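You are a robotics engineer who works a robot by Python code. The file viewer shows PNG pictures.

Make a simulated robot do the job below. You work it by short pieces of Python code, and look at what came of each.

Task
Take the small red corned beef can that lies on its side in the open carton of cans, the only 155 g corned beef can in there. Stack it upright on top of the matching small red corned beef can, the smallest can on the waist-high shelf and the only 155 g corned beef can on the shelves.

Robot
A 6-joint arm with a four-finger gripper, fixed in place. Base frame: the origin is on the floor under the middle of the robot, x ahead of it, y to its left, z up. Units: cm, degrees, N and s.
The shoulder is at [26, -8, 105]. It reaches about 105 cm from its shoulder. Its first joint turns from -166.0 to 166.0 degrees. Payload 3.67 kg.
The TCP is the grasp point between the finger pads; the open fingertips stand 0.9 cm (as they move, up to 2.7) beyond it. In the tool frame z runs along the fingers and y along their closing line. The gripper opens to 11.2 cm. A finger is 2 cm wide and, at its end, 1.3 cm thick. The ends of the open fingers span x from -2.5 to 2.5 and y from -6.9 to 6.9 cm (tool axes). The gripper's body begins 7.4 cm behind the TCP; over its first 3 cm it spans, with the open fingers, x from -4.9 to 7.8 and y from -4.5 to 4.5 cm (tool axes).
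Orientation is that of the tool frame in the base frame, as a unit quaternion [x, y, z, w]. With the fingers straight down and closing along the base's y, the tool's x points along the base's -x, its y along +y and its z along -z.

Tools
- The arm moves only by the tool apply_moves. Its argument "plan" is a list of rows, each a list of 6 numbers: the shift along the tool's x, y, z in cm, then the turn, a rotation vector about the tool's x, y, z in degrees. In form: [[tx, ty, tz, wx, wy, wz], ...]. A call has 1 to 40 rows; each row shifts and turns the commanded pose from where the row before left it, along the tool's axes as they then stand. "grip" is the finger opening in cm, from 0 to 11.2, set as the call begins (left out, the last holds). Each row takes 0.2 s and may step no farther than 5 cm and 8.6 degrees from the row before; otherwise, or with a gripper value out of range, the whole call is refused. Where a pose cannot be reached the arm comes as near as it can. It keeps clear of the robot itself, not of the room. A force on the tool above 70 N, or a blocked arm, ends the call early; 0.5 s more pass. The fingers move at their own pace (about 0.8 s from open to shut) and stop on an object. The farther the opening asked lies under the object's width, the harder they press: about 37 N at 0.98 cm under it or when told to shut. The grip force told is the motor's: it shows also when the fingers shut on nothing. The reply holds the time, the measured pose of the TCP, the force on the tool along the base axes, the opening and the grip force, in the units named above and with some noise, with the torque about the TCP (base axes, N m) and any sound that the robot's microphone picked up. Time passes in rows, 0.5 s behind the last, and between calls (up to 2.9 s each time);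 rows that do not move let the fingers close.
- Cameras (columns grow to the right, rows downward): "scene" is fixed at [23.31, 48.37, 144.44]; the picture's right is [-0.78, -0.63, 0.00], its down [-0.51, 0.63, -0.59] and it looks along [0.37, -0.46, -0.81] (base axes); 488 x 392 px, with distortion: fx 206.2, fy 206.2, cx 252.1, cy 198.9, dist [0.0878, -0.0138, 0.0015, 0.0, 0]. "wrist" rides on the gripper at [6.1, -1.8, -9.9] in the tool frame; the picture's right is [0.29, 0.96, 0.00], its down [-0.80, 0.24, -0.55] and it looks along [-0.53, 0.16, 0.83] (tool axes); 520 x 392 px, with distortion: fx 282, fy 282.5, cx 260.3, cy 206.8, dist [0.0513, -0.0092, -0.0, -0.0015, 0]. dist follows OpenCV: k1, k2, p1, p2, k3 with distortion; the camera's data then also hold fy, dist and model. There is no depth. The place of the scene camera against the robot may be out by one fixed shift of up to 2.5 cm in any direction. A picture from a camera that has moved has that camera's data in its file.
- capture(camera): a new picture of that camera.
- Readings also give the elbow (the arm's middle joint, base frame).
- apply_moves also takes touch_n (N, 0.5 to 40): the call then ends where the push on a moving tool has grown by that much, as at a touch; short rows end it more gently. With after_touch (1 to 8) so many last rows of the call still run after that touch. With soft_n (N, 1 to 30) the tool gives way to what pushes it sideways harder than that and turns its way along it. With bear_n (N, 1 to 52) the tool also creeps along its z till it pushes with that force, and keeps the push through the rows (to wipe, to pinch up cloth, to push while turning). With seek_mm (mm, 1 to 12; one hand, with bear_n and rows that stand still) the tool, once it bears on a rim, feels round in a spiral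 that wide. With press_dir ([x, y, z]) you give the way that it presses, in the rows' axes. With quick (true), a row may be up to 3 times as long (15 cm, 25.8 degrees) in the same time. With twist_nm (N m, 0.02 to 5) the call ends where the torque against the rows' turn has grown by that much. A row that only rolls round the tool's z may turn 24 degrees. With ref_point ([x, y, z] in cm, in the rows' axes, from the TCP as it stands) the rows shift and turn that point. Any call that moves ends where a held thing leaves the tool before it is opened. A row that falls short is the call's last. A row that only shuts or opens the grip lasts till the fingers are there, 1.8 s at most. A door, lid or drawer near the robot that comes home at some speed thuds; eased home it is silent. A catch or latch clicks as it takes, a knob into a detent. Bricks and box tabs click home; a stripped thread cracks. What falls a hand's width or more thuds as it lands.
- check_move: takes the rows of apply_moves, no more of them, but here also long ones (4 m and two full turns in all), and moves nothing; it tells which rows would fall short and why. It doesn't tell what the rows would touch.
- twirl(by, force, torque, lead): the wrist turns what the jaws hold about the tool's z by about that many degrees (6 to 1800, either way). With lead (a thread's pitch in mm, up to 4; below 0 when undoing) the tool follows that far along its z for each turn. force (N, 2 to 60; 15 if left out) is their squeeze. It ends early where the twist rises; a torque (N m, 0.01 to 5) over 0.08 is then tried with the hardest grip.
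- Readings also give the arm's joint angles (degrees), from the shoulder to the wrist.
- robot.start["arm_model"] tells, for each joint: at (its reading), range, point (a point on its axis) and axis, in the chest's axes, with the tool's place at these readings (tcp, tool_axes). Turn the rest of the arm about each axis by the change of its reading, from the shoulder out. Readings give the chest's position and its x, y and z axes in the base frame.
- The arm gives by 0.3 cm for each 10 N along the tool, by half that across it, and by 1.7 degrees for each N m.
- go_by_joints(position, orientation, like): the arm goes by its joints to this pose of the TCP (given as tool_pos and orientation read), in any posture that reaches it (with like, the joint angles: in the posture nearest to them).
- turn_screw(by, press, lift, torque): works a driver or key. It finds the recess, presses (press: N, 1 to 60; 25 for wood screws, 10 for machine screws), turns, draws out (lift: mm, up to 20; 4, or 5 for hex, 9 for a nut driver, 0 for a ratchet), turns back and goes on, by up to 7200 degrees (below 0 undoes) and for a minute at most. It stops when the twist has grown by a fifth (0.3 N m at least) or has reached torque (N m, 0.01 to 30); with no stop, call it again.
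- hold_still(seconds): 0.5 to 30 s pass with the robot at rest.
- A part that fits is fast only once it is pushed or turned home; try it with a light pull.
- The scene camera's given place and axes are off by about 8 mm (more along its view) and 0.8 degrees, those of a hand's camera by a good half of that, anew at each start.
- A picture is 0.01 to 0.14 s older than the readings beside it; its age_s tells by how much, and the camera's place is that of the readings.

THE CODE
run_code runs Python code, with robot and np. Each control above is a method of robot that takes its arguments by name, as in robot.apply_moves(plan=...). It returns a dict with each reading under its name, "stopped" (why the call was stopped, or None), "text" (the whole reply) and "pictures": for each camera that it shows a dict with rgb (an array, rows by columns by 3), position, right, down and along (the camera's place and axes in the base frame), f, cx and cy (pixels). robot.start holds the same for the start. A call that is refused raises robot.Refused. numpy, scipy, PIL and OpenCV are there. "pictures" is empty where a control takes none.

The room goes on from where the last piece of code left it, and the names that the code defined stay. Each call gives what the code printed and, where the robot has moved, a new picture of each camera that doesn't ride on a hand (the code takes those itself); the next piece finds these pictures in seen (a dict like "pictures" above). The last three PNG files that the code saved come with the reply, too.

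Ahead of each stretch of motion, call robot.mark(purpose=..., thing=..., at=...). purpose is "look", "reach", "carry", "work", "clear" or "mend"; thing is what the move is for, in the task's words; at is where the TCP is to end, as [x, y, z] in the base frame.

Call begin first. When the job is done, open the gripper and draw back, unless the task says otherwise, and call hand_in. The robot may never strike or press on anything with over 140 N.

Request:
begin()

```text
The code runs in /workdir/runs/start0.
t: 0.0
tool_pos: [33.24, 28.11, 124.56]
orientation: [-0.001, 1.0, 0.0, -0.001]
force: [-0.1, 0.8, -0.2]
ft_torque: [-0.02, 0.01, -0.02]
gripper_width: 11.21
gripper_force: 0.1
joint angles: [-89.6, -7.7, 0.0, 102.6, 0.1, 85.0, 89.6]
elbow: [25.97, -9.59, 147.58]
chest position: [26.06, 0.01, 104.89]
chest axes: [[1.0, -0.0002, -0.0011], [0.0002, 1.0, -0.0002], [0.0011, 0.0002, 1.0]]
at 0 s; pictures: scene
```

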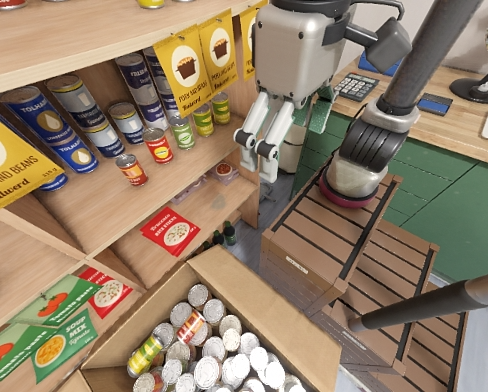

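```python
import numpy as np, cv2
from PIL import Image
print(robot.start.keys())
print(robot.start['arm_model'])
s=robot.capture(camera='scene'); w=robot.capture(camera='wrist')
print(s.keys()); 
S=s['pictures']['scene']; W=w['pictures']['wrist']
for P in (S,W):
    print({k:v for k,v in P.items() if k!='rgb'})
def up(P,name,k=3,box=None):
    im=P['rgb']
    if box: im=im[box[1]:box[3],box[0]:box[2]]
    Image.fromarray(cv2.resize(np.ascontiguousarray(im),None,fx=k,fy=k,interpolation=cv2.INTER_CUBIC)).save(name)
up(S,'s.png');up(W,'w.png')
print(w['text'])
```

```text
dict_keys(['stopped', 'text', 't', 'tool_pos', 'orientation', 'force', 'ft_torque', 'gripper_width', 'gripper_force', 'joint angles', 'elbow', 'chest position', 'chest axes', 'pictures', 'arm_model'])
{'at': [-89.57, -7.72, 0.0, 102.65, 0.06, 85.0, 89.56], 'range': [[-164.0, 164.0], [-84.0, 118.0], [0.0, 0.0], [2.0, 147.0], [-164.0, 164.0], [-115.0, 115.0], [-172.0, 172.0]], 'point': [[-0.1, -8.02, -14.9], [-0.11, -8.03, 0.1], [-0.14, -9.74, 12.71], [-0.17, -9.76, 42.66], [-0.08, 2.57, 45.61], [7.01, 27.99, 43.42], [7.01, 28.0, 36.42]], 'axis': [[0.0011, 0.0002, -1.0], [-1.0, 0.0074, -0.0011], [0.0, 0.0, 0.0], [-1.0, 0.0074, -0.0011], [0.0075, 0.9963, -0.0857], [-1.0, 0.0075, -0.0001], [0.0001, 0.0015, -1.0]], 'slides': [False, False, False, False, False, False, False], 'tcp': [7.01, 28.03, 19.77], 'tool_axes': [[-1.0, -0.0002, -0.0001], [-0.0002, 1.0, 0.0015], [0.0001, 0.0015, -1.0]]}
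dict_keys(['stopped', 'text', 'taken', 'pictures'])
{'position': array([ 23.31,  48.37, 144.44]), 'right': array([-0.7795, -0.6264,  0.    ]), 'down': array([-0.5057,  0.6292, -0.5903]), 'along': array([ 0.3698, -0.4601, -0.8072]), 'f': 206.2, 'cx': 252.1, 'cy': 198.9, 'fy': 206.2, 'dist': array([ 0.0878, -0.0138,  0.0015,  0.    ,  0.    ]), 'model': 'radial', 'age_s': 0.117}
{'position': array([ 27.25,  26.2 , 134.44]), 'right': array([-0.2868,  0.958 ,  0.0023]), 'down': array([0.7984, 0.2378, 0.5531]), 'along': array([ 0.5294,  0.1605, -0.8331]), 'f': 282.0, 'cx': 260.3, 'cy': 206.8, 'fy': 282.5, 'dist': array([ 0.0513, -0.0092, -0.    , -0.0015,  0.    ]), 'model': 'radial', 'age_s': 0.097}
taken
at 0 s; pictures: s.png, w.png
```

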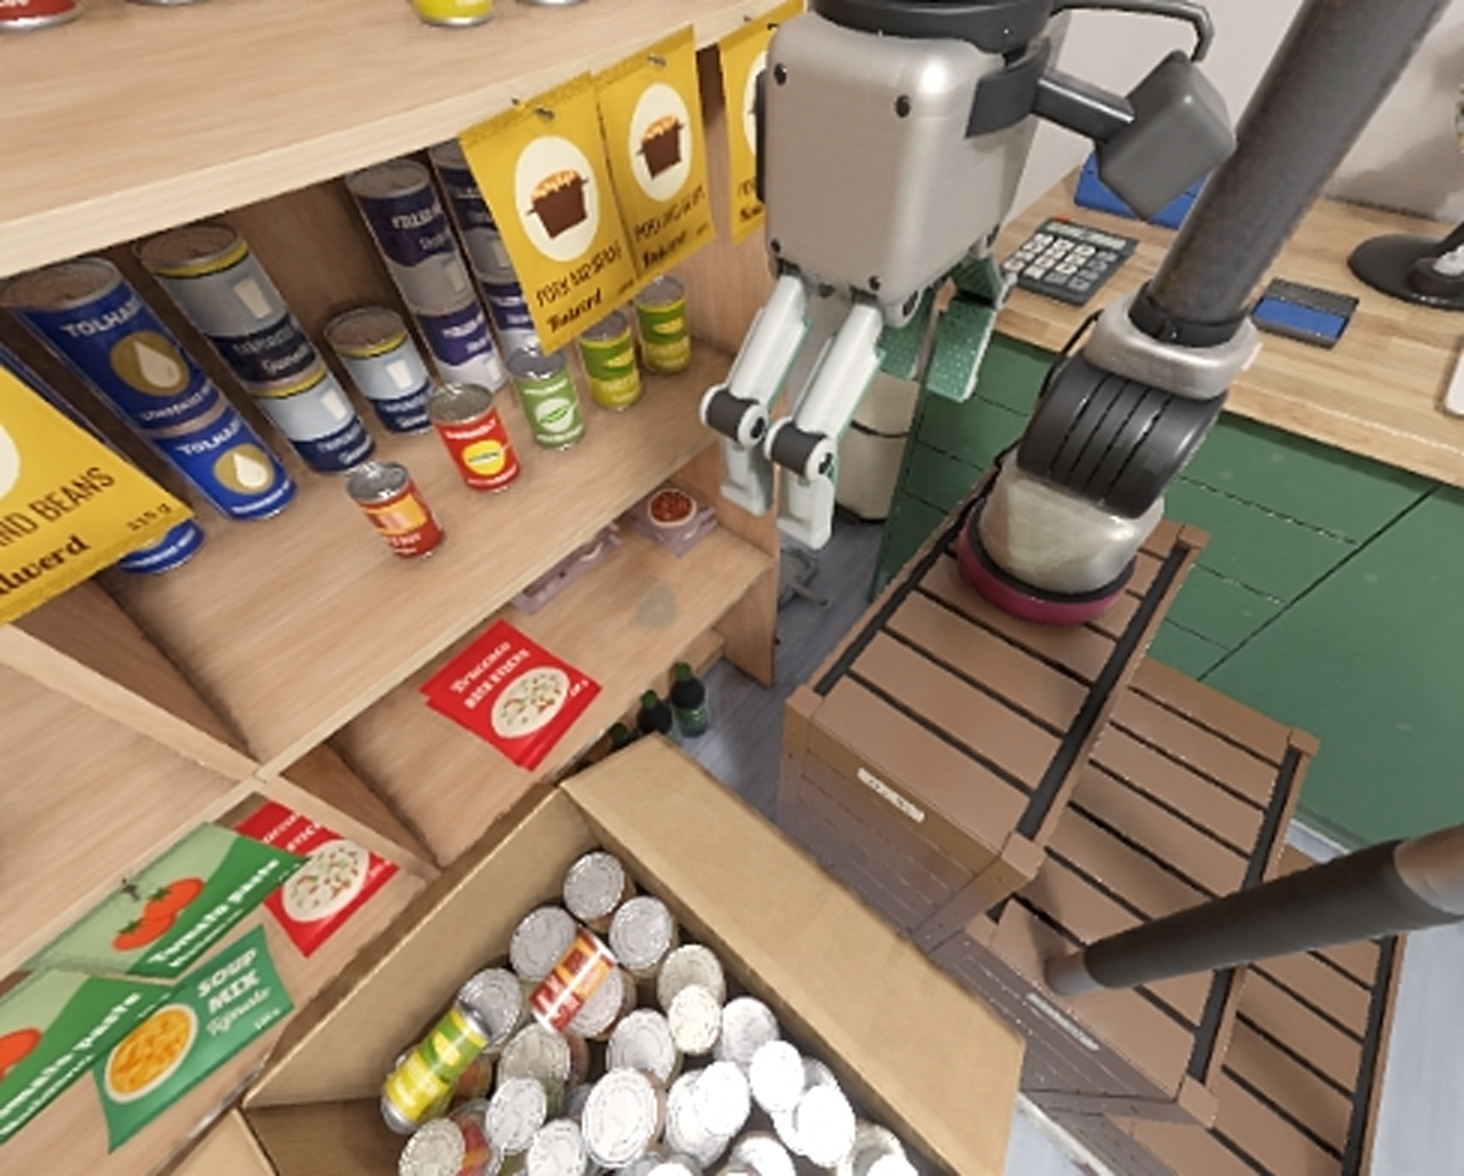

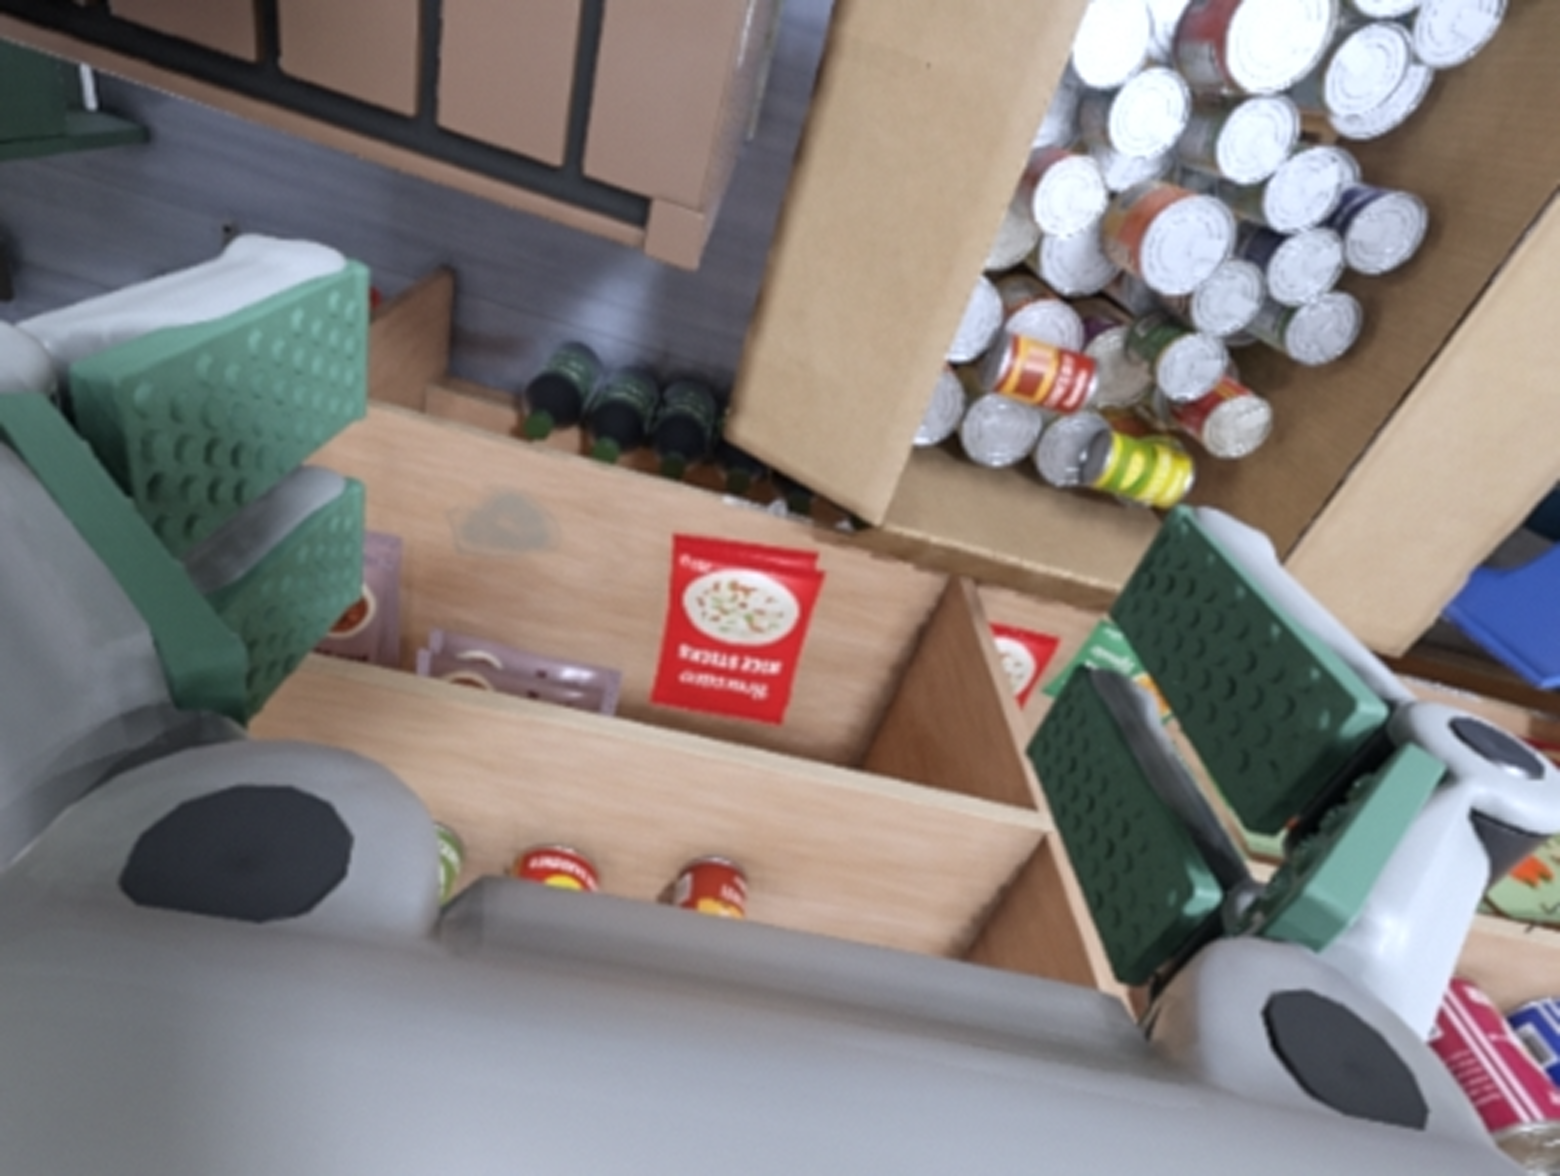

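```python
def crop(P,name,box,k=10,grid=10):
    im=np.ascontiguousarray(P['rgb'][box[1]:box[3],box[0]:box[2]])
    im=cv2.resize(im,None,fx=k,fy=k,interpolation=cv2.INTER_CUBIC)
    for x in range((box[0]//grid+1)*grid,box[2],grid):
        X=int((x-box[0]+.5)*k); cv2.line(im,(X,0),(X,12),(0,255,255),1); cv2.putText(im,str(x),(X-12,24),0,.4,(0,255,255),1)
    for y in range((box[1]//grid+1)*grid,box[3],grid):
        Y=int((y-box[1]+.5)*k); cv2.line(im,(0,Y),(12,Y),(0,255,255),1); cv2.putText(im,str(y),(14,Y+4),0,.4,(0,255,255),1)
    Image.fromarray(im).save(name)
crop(S,'a.png',(140,270,260,370))
crop(W,'b.png',(290,80,410,180))
crop(S,'c.png',(90,100,210,200))
```

```text
at 0 s; pictures: a.png, b.png, c.png
```

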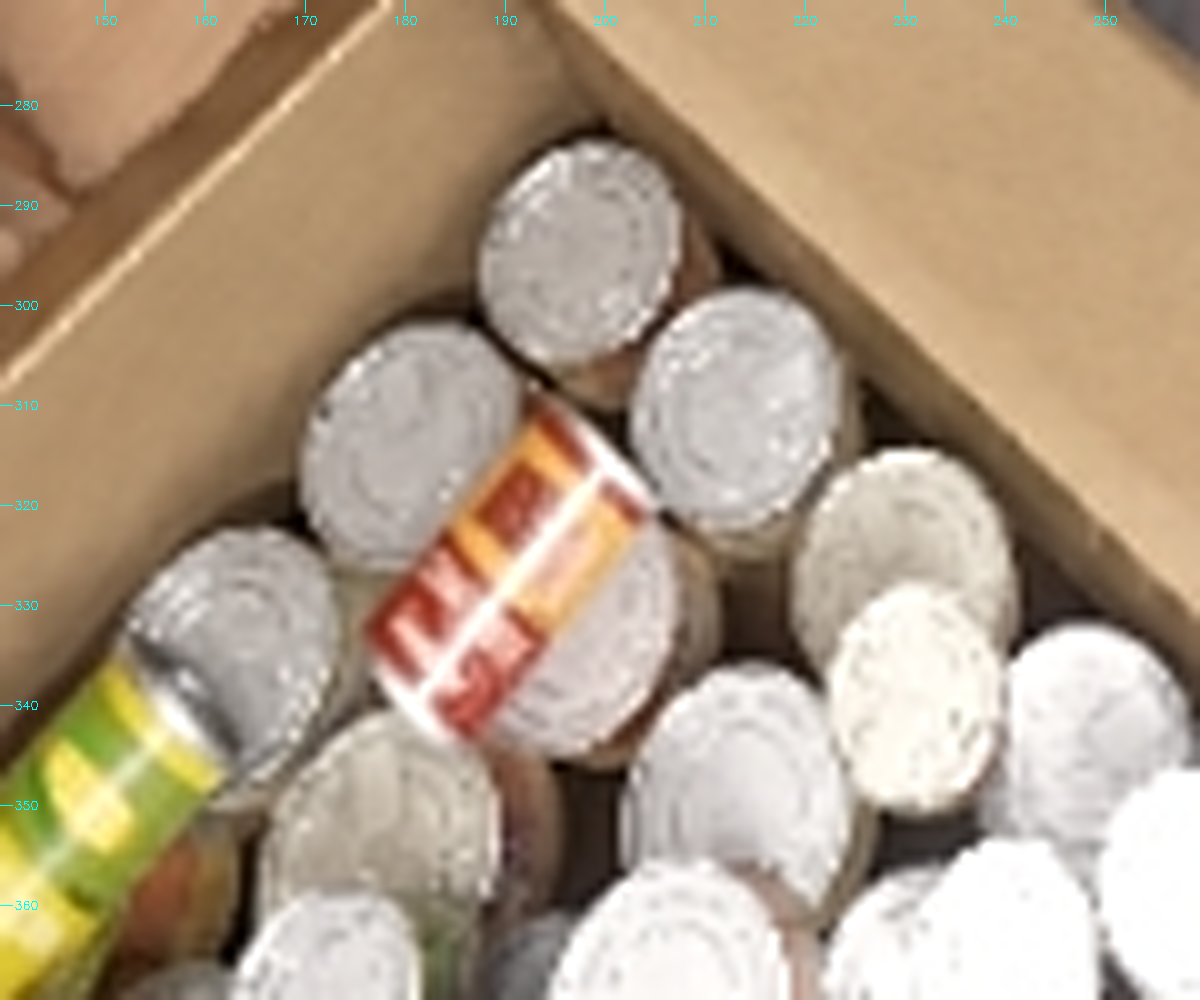

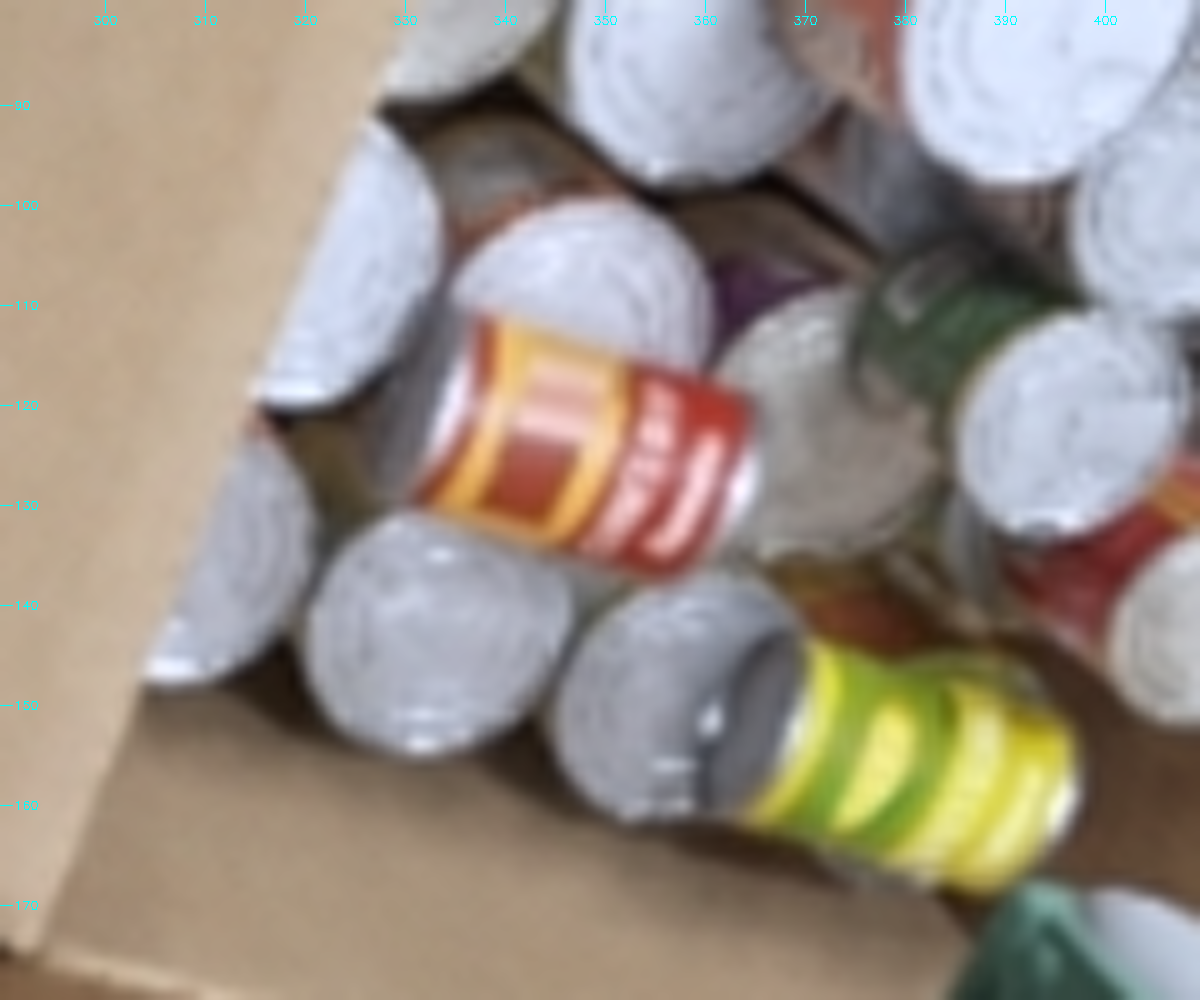

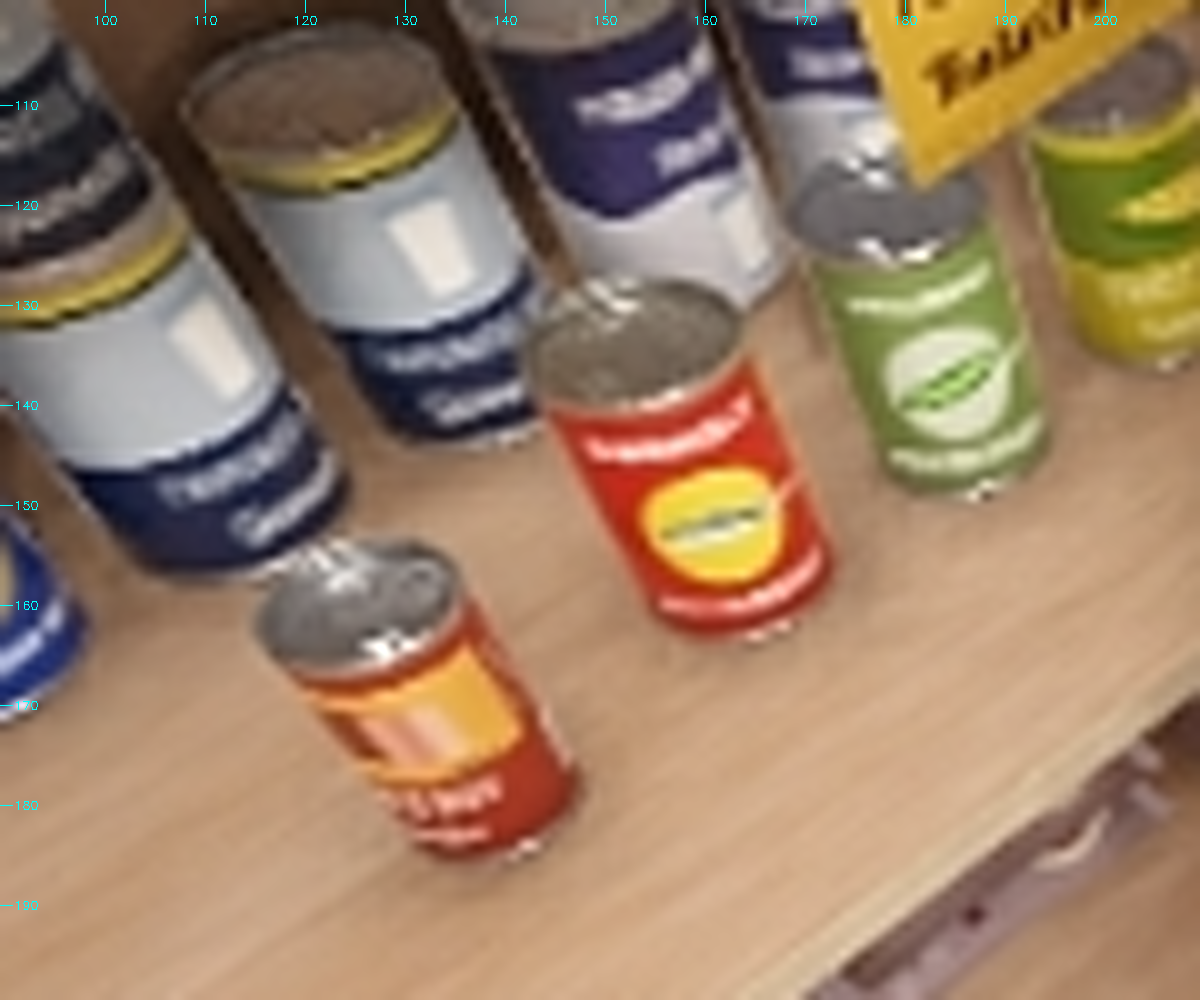

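```python
from scipy.spatial.transform import Rotation as Rot
def Kof(P): return np.array([[P['f'],0,P['cx']],[0,P['fy'],P['cy']],[0,0,1.]])
def Rof(P): return np.array([P['right'],P['down'],P['along']])
def ray(P,uv):
    n=cv2.undistortPointsIter(np.array([[uv]],float),Kof(P),np.array(P['dist'],float),None,None,(3,100,1e-10))[0,0]
    d=Rof(P).T@np.array([n[0],n[1],1]); return np.array(P['position'],float),d/np.linalg.norm(d)
def proj(P,X):
    X=np.atleast_2d(np.array(X,float)); c=(X-P['position'])@Rof(P).T
    return cv2.projectPoints(c,np.zeros(3),np.zeros(3),Kof(P),np.array(P['dist'],float))[0][:,0]
def tri(*obs):
    A=np.zeros((3,3));b=np.zeros(3);rs=[ray(P,uv) for P,uv in obs]
    for o,d in rs:
        M=np.eye(3)-np.outer(d,d);A+=M;b+=M@o
    X=np.linalg.solve(A,b)
    return X.round(2),[round(float(np.linalg.norm(np.cross(X-o,d))),2) for o,d in rs]
def atz(P,uv,z,ax=2):
    o,d=ray(P,uv);return (o+d*(z-o[ax])/d[ax]).round(2)
pts={'can centre':((190.5,326),(346,123.5)),
'lid A':((180.5,314),(333,142.5)),
'lid B':((162,335.5),(357.5,149)),
'lid green':((171.5,368),(396.5,121.5)),
'lid orange':((207,371),(395,81)),
'carton corner':((186.5,261.5),(293,174.5)),
'flap corner':((218,245),(241.5,145.5)),
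'carton corner2':((81,369),(425,196)),
'shelf/divider':((87,258),(349,274)),
'rice corner':((177,256),(224.5,178)),
'rice corner2':((200,227),(224.5,178)),
'crate corner':((262,233.5),(232,89)),
'stain':((218,201),(167,173)),
'shelf can bottom':((139.5,183),(238,287)),
}
for k,(a,b) in pts.items(): print(k,tri((S,a),(W,b)))
crop(W,'b.png',(130,250,380,330),k=6)
crop(S,'a.png',(0,0,270,220),k=5,grid=20)
```

```text
can centre (array([43.98, 55.11, 59.37]), [0.92, 0.92])
lid A (array([50.65, 55.27, 55.95]), [0.84, 0.84])
lid B (array([50.62, 63.16, 55.64]), [0.91, 0.91])
lid green (array([38.94, 64.24, 65.57]), [0.99, 0.99])
lid orange (array([30.76, 58.5 , 66.28]), [0.64, 0.64])
carton corner (array([55.59, 42.87, 73.84]), [0.86, 0.86])
flap corner (array([55.87, 29.62, 63.57]), [0.63, 0.63])
carton corner2 (array([51.65, 73.84, 78.14]), [2.22, 2.22])
shelf/divider (array([67.65, 58.67, 90.88]), [1.04, 1.04])
rice corner (array([ 162.5 ,   30.6 , -116.42]), [1.21, 1.21])
rice corner2 (array([69.57, 27.54, 59.33]), [1.25, 1.25])
crate corner (array([37.66, 24.91, 89.31]), [0.72, 0.72])
stain (array([75.73, 10.06, 55.02]), [1.56, 1.56])
shelf can bottom (array([80.29, 36.3 , 89.95]), [1.28, 1.28])
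at 0 s; pictures: b.png, a.png
```

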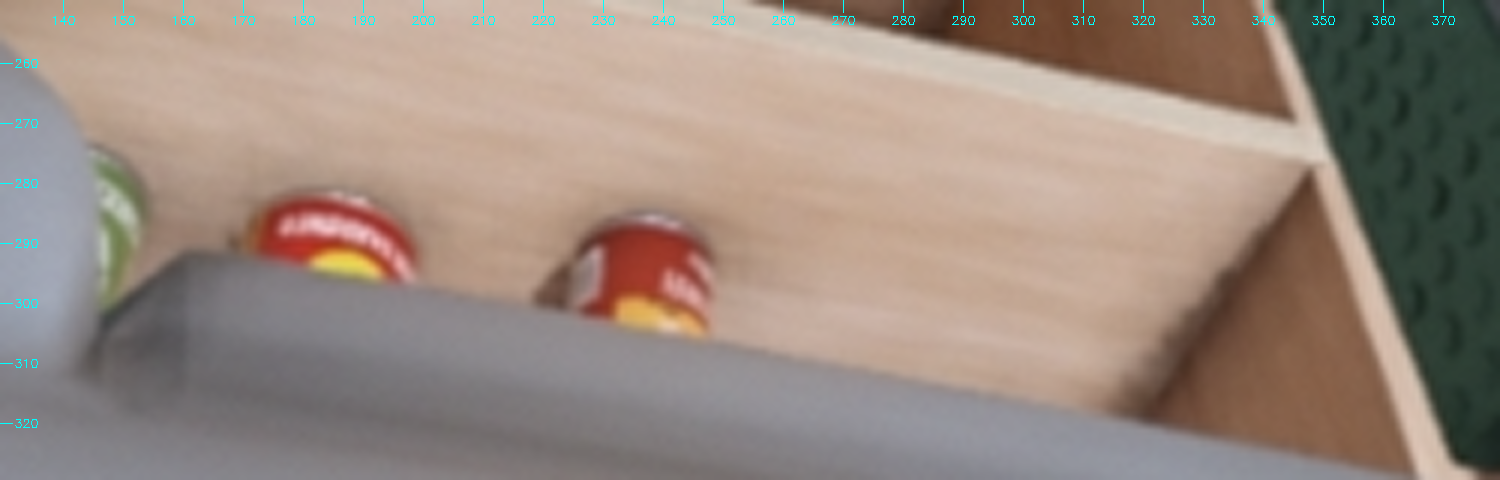

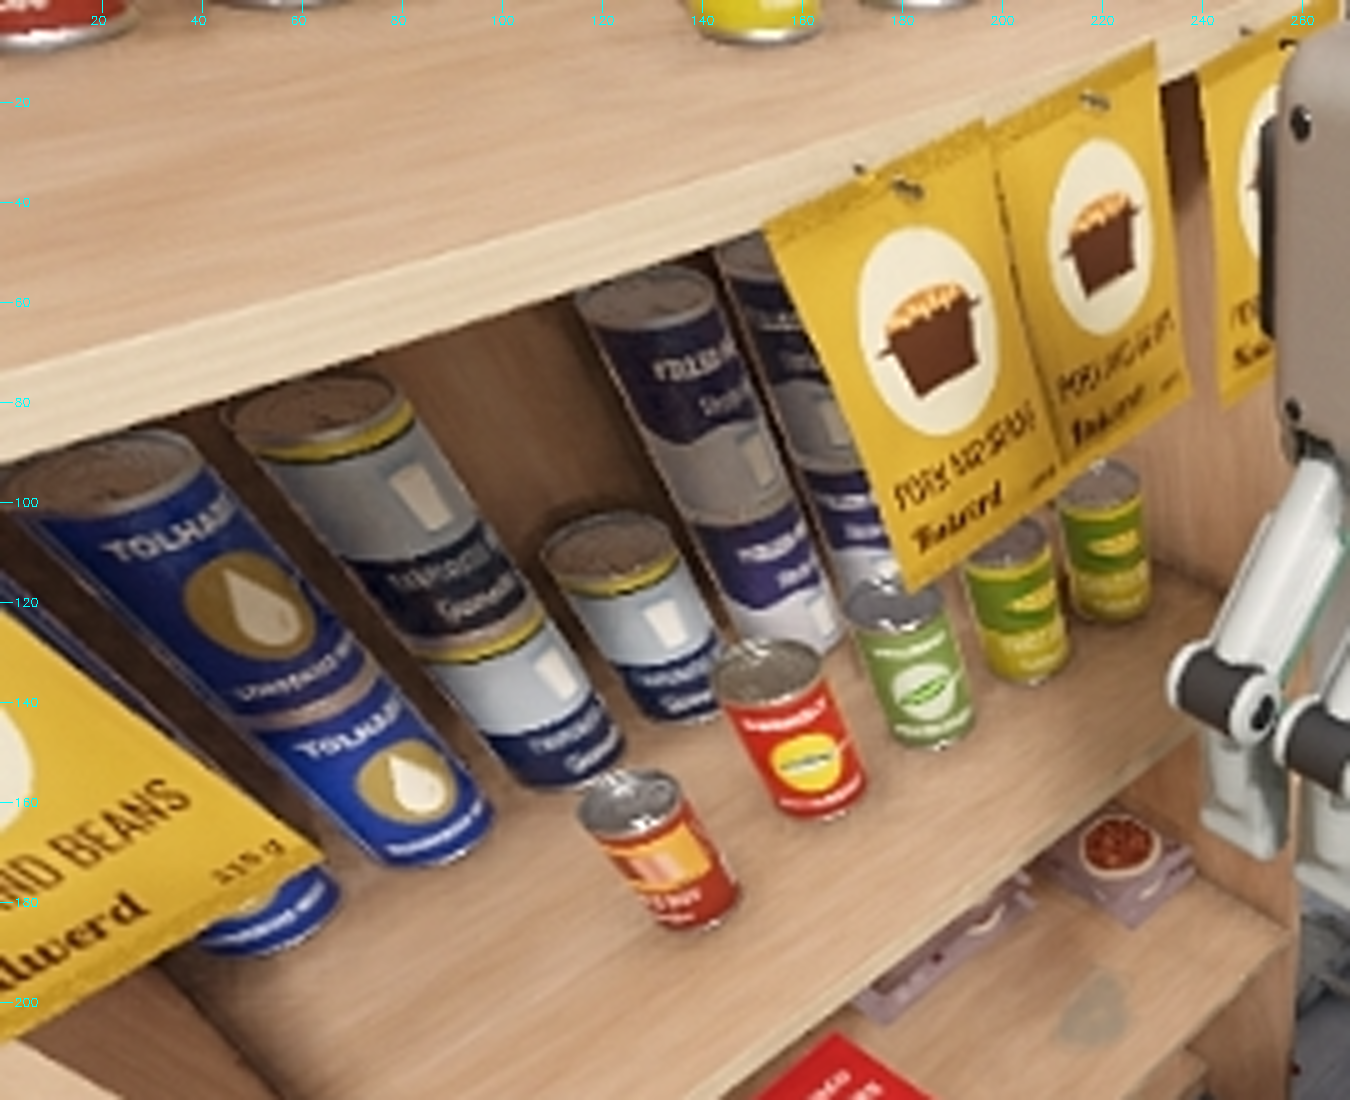

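```python
for k,uv in {'up shelf top edge L':(0,74),'up shelf top edge mid':(100,47),'up shelf top R':(220,11),'up shelf bottom L':(0,92),'up shelf bot mid':(100,62),'packet R top-left':(152.5,44),'packet R bot-left':(182.5,117.5),'packet R bot-right':(212,93),'packet L bot right':(65,172),'packet L upper':(0,121),'shelf edge a':(87,258),'shelf edge b':(170,199),'shelf edge c':(235,150)}.items():
    print(k,atz(S,uv,67.5,0),atz(S,uv,66.5,0))
for k,uv in {'target bottom':(138.5,179.5),'sard':(163,157),'green':(185,143),'milk1':(112,150),'milk2':(135,138),'blue':(86,165)}.items(): print(k,atz(S,uv,90))
print(atz(S,(125,160),98.8))
for uv in [(100,222),(200,240),(300,262),(349,274)]: print(atz(W,uv,90))
def pose(r): return np.array(r['tool_pos'],float),Rot.from_quat(r['orientation'])
p0,R0=pose(robot.start)
im=cv2.resize(S['rgb'],None,fx=6,fy=6,interpolation=cv2.INTER_CUBIC)
for x in (-2.5,-.5,.5,2.5):
  for y in (-6.9,-5.6,5.6,6.9):
    u=proj(S,p0+R0.apply([x,y,.9]))[0]
    cv2.circle(im,(int((u[0]+.5)*6),int((u[1]+.5)*6)),3,(255,0,0),-1)
Image.fromarray(im[400:1200,1300:2200]).save('a.png')
im=cv2.resize(W['rgb'],None,fx=3,fy=3,interpolation=cv2.INTER_CUBIC)
for x in (-2.5,-.5,.5,2.5):
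  for y in (-6.9,-5.6,5.6,6.9):
    u=proj(W,p0+R0.apply([x,y,.9]))[0]
    cv2.circle(im,(int((u[0]+.5)*3),int((u[1]+.5)*3)),3,(255,0,0),-1)
Image.fromarray(im).save('b.png')
```

```text
up shelf top edge L [ 67.5   45.11 130.41] [ 66.5   45.18 130.72]
up shelf top edge mid [ 67.5   32.11 130.39] [ 66.5   32.48 130.71]
up shelf top R [ 67.5    4.67 130.17] [ 66.5    5.66 130.49]
up shelf bottom L [ 67.5   46.55 128.68] [ 66.5   46.59 129.03]
up shelf bot mid [ 67.5   33.26 128.65] [ 66.5   33.6  129.01]
packet R top-left [ 67.5   23.1  128.77] [ 66.5   23.67 129.12]
packet R bot-left [ 67.5   21.72 113.38] [ 66.5   22.32 114.09]
packet R bot-right [ 67.5   10.76 115.23] [ 66.5   11.61 115.89]
packet L bot right [ 67.5   48.33 115.  ] [ 66.5   48.33 115.66]
packet L upper [ 67.5   49.05 125.66] [ 66.5   49.03 126.09]
shelf edge a [67.5  58.4  92.66] [66.5  58.17 93.83]
shelf edge b [67.5  34.39 91.66] [66.5  34.71 92.86]
shelf edge c [67.5   3.91 91.13] [66.5   4.91 92.33]
target bottom [83.74 35.25 90.  ]
sard [86.64 23.09 90.  ]
green [86.64 12.53 90.  ]
milk1 [103.98  32.62  90.  ]
milk2 [103.92  23.13  90.  ]
blue [103.24  42.42  90.  ]
[83.93 35.23 98.8 ]
[67.64  6.22 90.  ]
[66.79 25.29 90.  ]
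[66.77 47.13 90.  ]
[67.05 58.89 90.  ]
at 0 s; pictures: a.png, b.png
```

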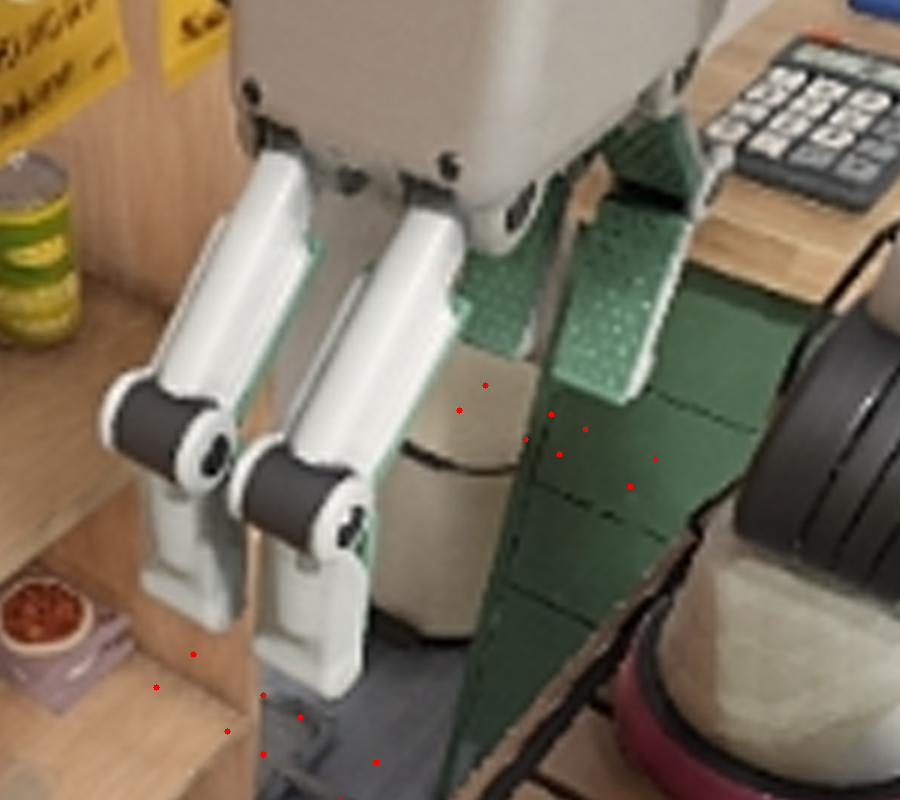

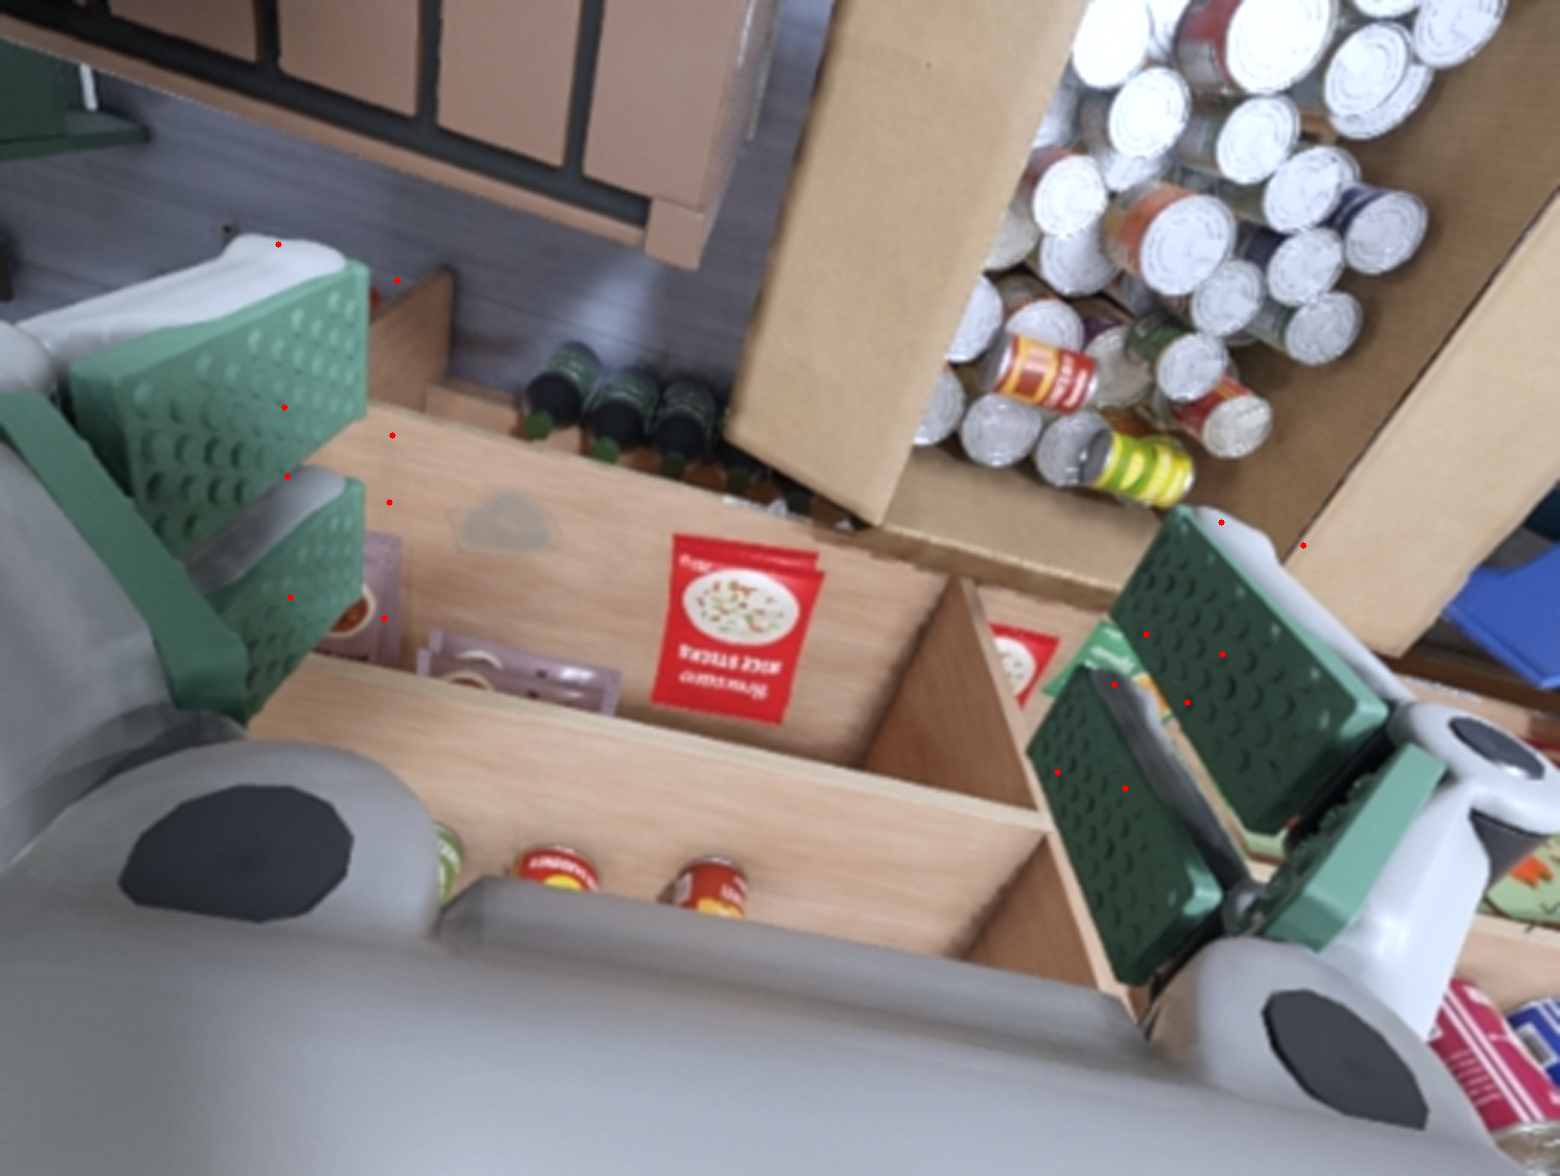

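```python
from scipy.optimize import least_squares
from scipy.spatial.transform import Slerp
AM=robot.start['arm_model']; CH=np.array(robot.start['chest position']); CA=np.array(robot.start['chest axes']).T
def fk(q):
    R=np.eye(3);t=np.zeros(3);pts=[]
    for i in range(7):
        a=np.array(AM['axis'][i]);p=np.array(AM['point'][i])
        pts.append(CH+CA@(R@p+t))
        if np.linalg.norm(a)<.5: continue
        Ri=Rot.from_rotvec(a/np.linalg.norm(a)*np.radians(q[i]-AM['at'][i])).as_matrix()
        t=R@(p-Ri@p)+t;R=R@Ri
    return CH+CA@(R@np.array(AM['tcp'])+t),Rot.from_matrix(CA@R@np.array(AM['tool_axes']).T),np.array(pts)
def ik(p,R,q0):
    idx=[0,1,3,4,5,6]
    def f(x):
        q=np.zeros(7);q[idx]=x;P,Q,_=fk(q);return np.r_[P-p,30*(Q*R.inv()).as_rotvec()]
    r=least_squares(f,np.array(q0,float)[idx]);q=np.zeros(7);q[idx]=r.x;return q,np.linalg.norm(r.fun)
def RfromXZ(x,z):
    z=np.array(z,float);z/=np.linalg.norm(z);x=np.array(x,float);x-=z*(x@z);x/=np.linalg.norm(x)
    return Rot.from_matrix(np.c_[x,np.cross(z,x),z])
def torows(p,R,poses):
    rows=[]
    for P,Q in poses:
        rows.append(list(map(float,np.r_[R.inv().apply(P-p),np.degrees((R.inv()*Q).as_rotvec())])));p,R=P,Q
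    return rows
def line(p,R,P,Q,v=4.,w=7.,ease=True):
    P=np.array(P,float);d=np.linalg.norm(P-p);a=np.degrees((R.inv()*Q).magnitude())
    n=max(1,int(np.ceil(max(d/v,a/w))))
    wt=np.ones(n)
    if ease and n>1: wt=np.r_[.45,np.ones(n-1),.45+.1]
    s=np.cumsum(wt)/wt.sum();sl=Slerp([0,1],Rot.concatenate([R,Q]))
    return [(p+(P-p)*x,sl(min(x,1))) for x in s]
q=np.array(robot.start['joint angles'])
print(fk(q)[0])
Rp=RfromXZ([0,-1,0],[0,0,-1])
for P,Q in line(p0,R0,[44,55,85],Rp)+line(np.array([44,55,85.]),Rp,[44,55,59],Rp):
    q,e=ik(P,Q,q);print(P.round(1),q.round(0),round(e,2),fk(q)[2][[3,5]].round(0).tolist())
def Rs(yaw,pitch=0):
    z=Rot.from_euler('ZY',[yaw,pitch],degrees=True).apply([1,0,0]);return RfromXZ([0,0,1],z)
for yaw in (0,20):
    qq,_=ik(np.array([44,55,85.]),Rp,q);print('yaw',yaw)
    pre=np.array([83,35,105.])-22*Rs(yaw).apply([0,0,1])
    for P,Q in line(np.array([44,55,85.]),Rp,pre,Rs(yaw),w=12)+line(pre,Rs(yaw),[83,35,104],Rs(yaw),v=10):
        qq,e=ik(P,Q,qq);print(P.round(1),qq.round(0),round(e,2),fk(qq)[2][[3,5]].round(0).tolist())
for uv in [(293,174.5),(325,92),(362,0),(380,195),(428,188),(519,63)]: print(atz(W,uv,73.5))
print(proj(S,W['position']),atz(S,(352,325),60))
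```

```text
[ 33.0622104   28.07284647 124.66232163]
[ 33.6  29.  123.2] [-89.  -6.   0. 103.   0.  83.  86.] 0.0 [[26.0, -9.0, 148.0], [34.0, 29.0, 147.0]]
[ 34.4  31.1 120.1] [-88.  -3.   0. 105.   0.  78.  77.] 0.0 [[26.0, -6.0, 148.0], [34.0, 31.0, 144.0]]
[ 35.3  33.2 117.1] [-87.   1.   0. 106.   0.  74.  70.] 0.0 [[26.0, -4.0, 147.0], [35.0, 33.0, 141.0]]
[ 36.1  35.2 114.1] [-86.   4.   0. 106.   0.  70.  62.] 0.0 [[26.0, -1.0, 147.0], [36.0, 35.0, 138.0]]
[ 36.9  37.3 111. ] [-85.   8.   0. 106.   0.  66.  54.] 0.0 [[27.0, 2.0, 146.0], [37.0, 37.0, 135.0]]
[ 37.8  39.4 108. ] [-84.  13.   0. 105.   0.  62.  46.] 0.0 [[27.0, 5.0, 145.0], [38.0, 39.0, 132.0]]
[ 38.6  41.5 104.9] [-83.  17.   0. 104.   0.  59.  39.] 0.0 [[28.0, 8.0, 144.0], [39.0, 41.0, 129.0]]
[ 39.4  43.5 101.9] [-83.  22.   0. 102.   0.  57.  31.] 0.0 [[28.0, 11.0, 143.0], [39.0, 44.0, 126.0]]
[40.2 45.6 98.8] [-82.  26.   0. 100.   0.  54.  24.] 0.0 [[29.0, 14.0, 141.0], [40.0, 46.0, 122.0]]
[41.1 47.7 95.8] [-82.  31.   0.  97.   0.  52.  16.] 0.0 [[30.0, 17.0, 139.0], [41.0, 48.0, 119.0]]
[41.9 49.7 92.8] [-81.  36.   0.  94.   0.  51.   9.] 0.0 [[30.0, 20.0, 137.0], [42.0, 50.0, 116.0]]
[42.7 51.8 89.7] [-81.  40.   0.  90.   0.  50.   1.] 0.0 [[31.0, 22.0, 135.0], [43.0, 52.0, 113.0]]
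[43.5 53.9 86.7] [-80.  45.   0.  86.   0.  49.  -6.] 0.0 [[32.0, 24.0, 132.0], [44.0, 54.0, 110.0]]
[44. 55. 85.] [-80.  48.   0.  83.   0.  49. -10.] 0.0 [[32.0, 26.0, 130.0], [44.0, 55.0, 109.0]]
[44.  55.  83.3] [-80.  49.   0.  83.   0.  47. -10.] 0.0 [[32.0, 26.0, 130.0], [44.0, 55.0, 107.0]]
[44.  55.  79.6] [-80.  53.   0.  83.   0.  44. -10.] 0.0 [[32.0, 28.0, 127.0], [44.0, 55.0, 103.0]]
[44.  55.  75.9] [-80.  56.   0.  83.   0.  41. -10.] 0.0 [[32.0, 29.0, 125.0], [44.0, 55.0, 100.0]]
[44.  55.  72.2] [-80.  60.   0.  82.   0.  38. -10.] 0.0 [[33.0, 30.0, 123.0], [44.0, 55.0, 96.0]]
[44.  55.  68.5] [-80.  64.   0.  80.   0.  36. -10.] 0.0 [[33.0, 31.0, 120.0], [44.0, 55.0, 92.0]]
[44.  55.  64.8] [-80.  68.   0.  78.   0.  34. -10.] 0.0 [[33.0, 32.0, 117.0], [44.0, 55.0, 88.0]]
[44. 55. 61.] [-80.  72.   0.  75.   0.  33. -10.] 0.0 [[33.0, 33.0, 114.0], [44.0, 55.0, 85.0]]
[44. 55. 59.] [-80.  74.   0.  74.   0.  32. -10.] 0.0 [[33.0, 33.0, 112.0], [44.0, 55.0, 83.0]]
yaw 0
[44.8 54.1 85.9] [-81.  48.   0.  83.  -5.  52. -10.] 0.0 [[32.0, 26.0, 131.0], [43.0, 55.0, 109.0]]
[46.5 52.1 87.9] [-82.  46.   0.  85. -14.  57. -10.] 0.0 [[31.0, 25.0, 131.0], [42.0, 56.0, 111.0]]
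[48.2 50.1 89.9] [-83.  45.   0.  88. -24.  62. -10.] 0.0 [[30.0, 25.0, 132.0], [40.0, 56.0, 112.0]]
[49.9 48.1 91.9] [-84.  44.   0.  91. -33.  65. -11.] 0.0 [[30.0, 24.0, 133.0], [39.0, 55.0, 112.0]]
[51.6 46.1 93.9] [-84.  42.   0.  97. -43.  68. -12.] 0.0 [[29.0, 23.0, 134.0], [37.0, 54.0, 111.0]]
[53.3 44.1 95.9] [-84.  40.   0. 103. -53.  70. -12.] 0.0 [[29.0, 22.0, 135.0], [36.0, 52.0, 110.0]]
[55.  42.1 97.9] [-84.  38.   0. 110. -63.  73. -12.] 0.0 [[29.0, 21.0, 136.0], [35.0, 49.0, 109.0]]
[56.7 40.1 99.9] [-82.  36.   0. 117. -74.  76. -12.] 0.0 [[30.0, 20.0, 137.0], [35.0, 46.0, 108.0]]
[ 58.4  38.1 101.9] [-80.  34.   0. 124. -86.  79. -12.] 0.0 [[31.0, 19.0, 138.0], [36.0, 42.0, 107.0]]
[ 60.1  36.1 103.9] [-76.  32.   0. 132. -99.  83. -12.] 0.0 [[32.0, 17.0, 139.0], [37.0, 38.0, 106.0]]
[ 61.  35. 105.] [ -73.   31.    0.  135. -107.   86.  -13.] 0.0 [[34.0, 16.0, 139.0], [37.0, 35.0, 105.0]]
[ 64.3  35.  104.8] [ -68.   32.    0.  133. -111.   85.  -13.] 0.0 [[36.0, 16.0, 139.0], [41.0, 35.0, 105.0]]
[ 71.6  35.  104.5] [ -59.   35.    0.  128. -120.   81.  -15.] 0.0 [[40.0, 16.0, 137.0], [48.0, 35.0, 105.0]]
[ 79.   35.  104.2] [ -51.   38.    0.  120. -127.   77.  -17.] 0.0 [[44.0, 15.0, 136.0], [55.0, 35.0, 104.0]]
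[ 83.  35. 104.] [ -48.   41.    0.  116. -130.   74.  -18.] 0.0 [[47.0, 15.0, 135.0], [59.0, 35.0, 104.0]]
yaw 20
[44.7 54.  85.8] [-81.  47.   0.  85.  -5.  50. -10.] 0.0 [[31.0, 25.0, 131.0], [43.0, 55.0, 109.0]]
[46.2 51.7 87.4] [-82.  45.   0.  89. -15.  52.  -9.] 0.0 [[31.0, 24.0, 132.0], [42.0, 54.0, 111.0]]
[47.7 49.4 89.1] [-83.  42.   0.  94. -25.  53.  -8.] 0.0 [[30.0, 23.0, 134.0], [40.0, 53.0, 111.0]]
[49.3 47.1 90.8] [-83.  40.   0. 100. -35.  55.  -7.] 0.0 [[29.0, 22.0, 135.0], [39.0, 52.0, 111.0]]
[50.8 44.8 92.4] [-84.  37.   0. 106. -46.  56.  -5.] 0.0 [[29.0, 21.0, 136.0], [37.0, 49.0, 111.0]]
[52.3 42.5 94.1] [-83.  35.   0. 113. -57.  57.  -3.] 0.0 [[29.0, 19.0, 137.0], [36.0, 47.0, 111.0]]
[53.9 40.2 95.8] [-83.  32.   0. 121. -69.  59.  -1.] 0.0 [[29.0, 18.0, 139.0], [35.0, 44.0, 110.0]]
[55.4 37.9 97.4] [-81.  30.   0. 128. -81.  62.   1.] 0.0 [[30.0, 16.0, 140.0], [35.0, 40.0, 109.0]]
[56.9 35.6 99.1] [-78.  28.   0. 135. -94.  66.   3.] 0.0 [[31.0, 15.0, 141.0], [35.0, 36.0, 108.0]]
[ 58.4  33.3 100.8] [ -73.   26.    0.  141. -107.   71.    4.] 0.0 [[32.0, 13.0, 141.0], [36.0, 32.0, 107.0]]
[ 60.   31.  102.4] [ -67.   25.    0.  147. -122.   77.    3.] 0.0 [[34.0, 12.0, 142.0], [37.0, 27.0, 106.0]]
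[ 61.5  28.7 104.1] [ -58.   24.    0.  152. -138.   84.    1.] 0.0 [[37.0, 10.0, 142.0], [39.0, 22.0, 105.0]]
[ 62.3  27.5 105. ] [ -52.   24.    0.  153. -148.   88.   -2.] 0.0 [[39.0, 8.0, 142.0], [40.0, 19.0, 105.0]]
[ 65.4  28.6 104.8] [ -48.   25.    0.  149. -152.   85.   -3.] 0.0 [[40.0, 8.0, 142.0], [43.0, 21.0, 105.0]]
[ 72.3  31.1 104.5] [ -43.   30.    0.  138. -157.   79.   -5.] 0.0 [[44.0, 9.0, 140.0], [50.0, 23.0, 105.0]]
[ 79.2  33.6 104.2] [ -39.   34.    0.  127. -160.   72.   -6.] 0.0 [[47.0, 9.0, 138.0], [57.0, 26.0, 104.0]]
[ 83.  35. 104.] [ -37.   37.    0.  120. -161.   69.   -7.] 0.0 [[49.0, 10.0, 136.0], [61.0, 27.0, 104.0]]
[54.79 42.82 73.5 ]
[35.5  42.53 73.5 ]
[20.28 42.51 73.5 ]
[54.01 65.72 73.5 ]
[48.93 75.81 73.5 ]
[20.9  75.45 73.5 ]
[[370.03466454  89.61309286]] [ 2.32 20.3  60.  ]
at 0 s; pictures: none, as the robot has not moved
```

```python
cmd=[p0.copy(),R0]; LOG=[]
def run(poses,**kw):
    global last
    rows=torows(cmd[0],cmd[1],poses)
    r=robot.apply_moves(plan=rows,**kw); last=r
    if r['stopped']: cmd[:]=pose(r); print('STOPPED',r['stopped'])
    else: cmd[:]=[np.array(poses[-1][0],float),poses[-1][1]]
    print(r['text']); return r
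def snap(r=None):
    r=r or last
    Wn=robot.capture(camera='wrist')['pictures']['wrist'];Sn=robot.capture(camera='scene')['pictures']['scene']
    LOG.append(dict(W=Wn,S=Sn,pose=pose(r),cmd=(cmd[0].copy(),cmd[1]),q=r['joint angles'],g=r['gripper_width']));return Wn,Sn
LOG.append(dict(W=W,S=S,pose=(p0,R0),cmd=(p0,R0),q=robot.start['joint angles'],g=11.21))
poses=line(p0,R0,[43,52.5,86],Rp,v=4,w=8)
print(robot.check_move(plan=torows(p0,R0,poses))['text'])
robot.mark(purpose='reach',thing='small red corned beef can in the carton',at=[43,52.5,86])
run(poses,grip=8.6)
W1,S1=snap();up(W1,'w.png');up(S1,'s.png')
```

```text
every row is in reach
t: 3.8
tool_pos: [42.94, 52.52, 86.21]
orientation: [-0.706, 0.708, 0.0, 0.001]
force: [1.1, -0.6, -0.5]
ft_torque: [-0.01, 0.02, 0.03]
gripper_width: 8.61
gripper_force: 0.0
joint angles: [-80.8, 43.7, 0.0, 89.6, -0.1, 46.6, -9.0]
elbow: [31.27, 24.0, 132.82]
joints allow a turn about the tool's z of: [180.0, -160.0]
chest position: [26.18, 0.1, 104.99]
chest axes: [[1.0, 0.0, -0.0012], [0.0, 1.0, -0.0014], [0.0012, 0.0014, 1.0]]
at 4 s; pictures: scene, w.png, s.png
```

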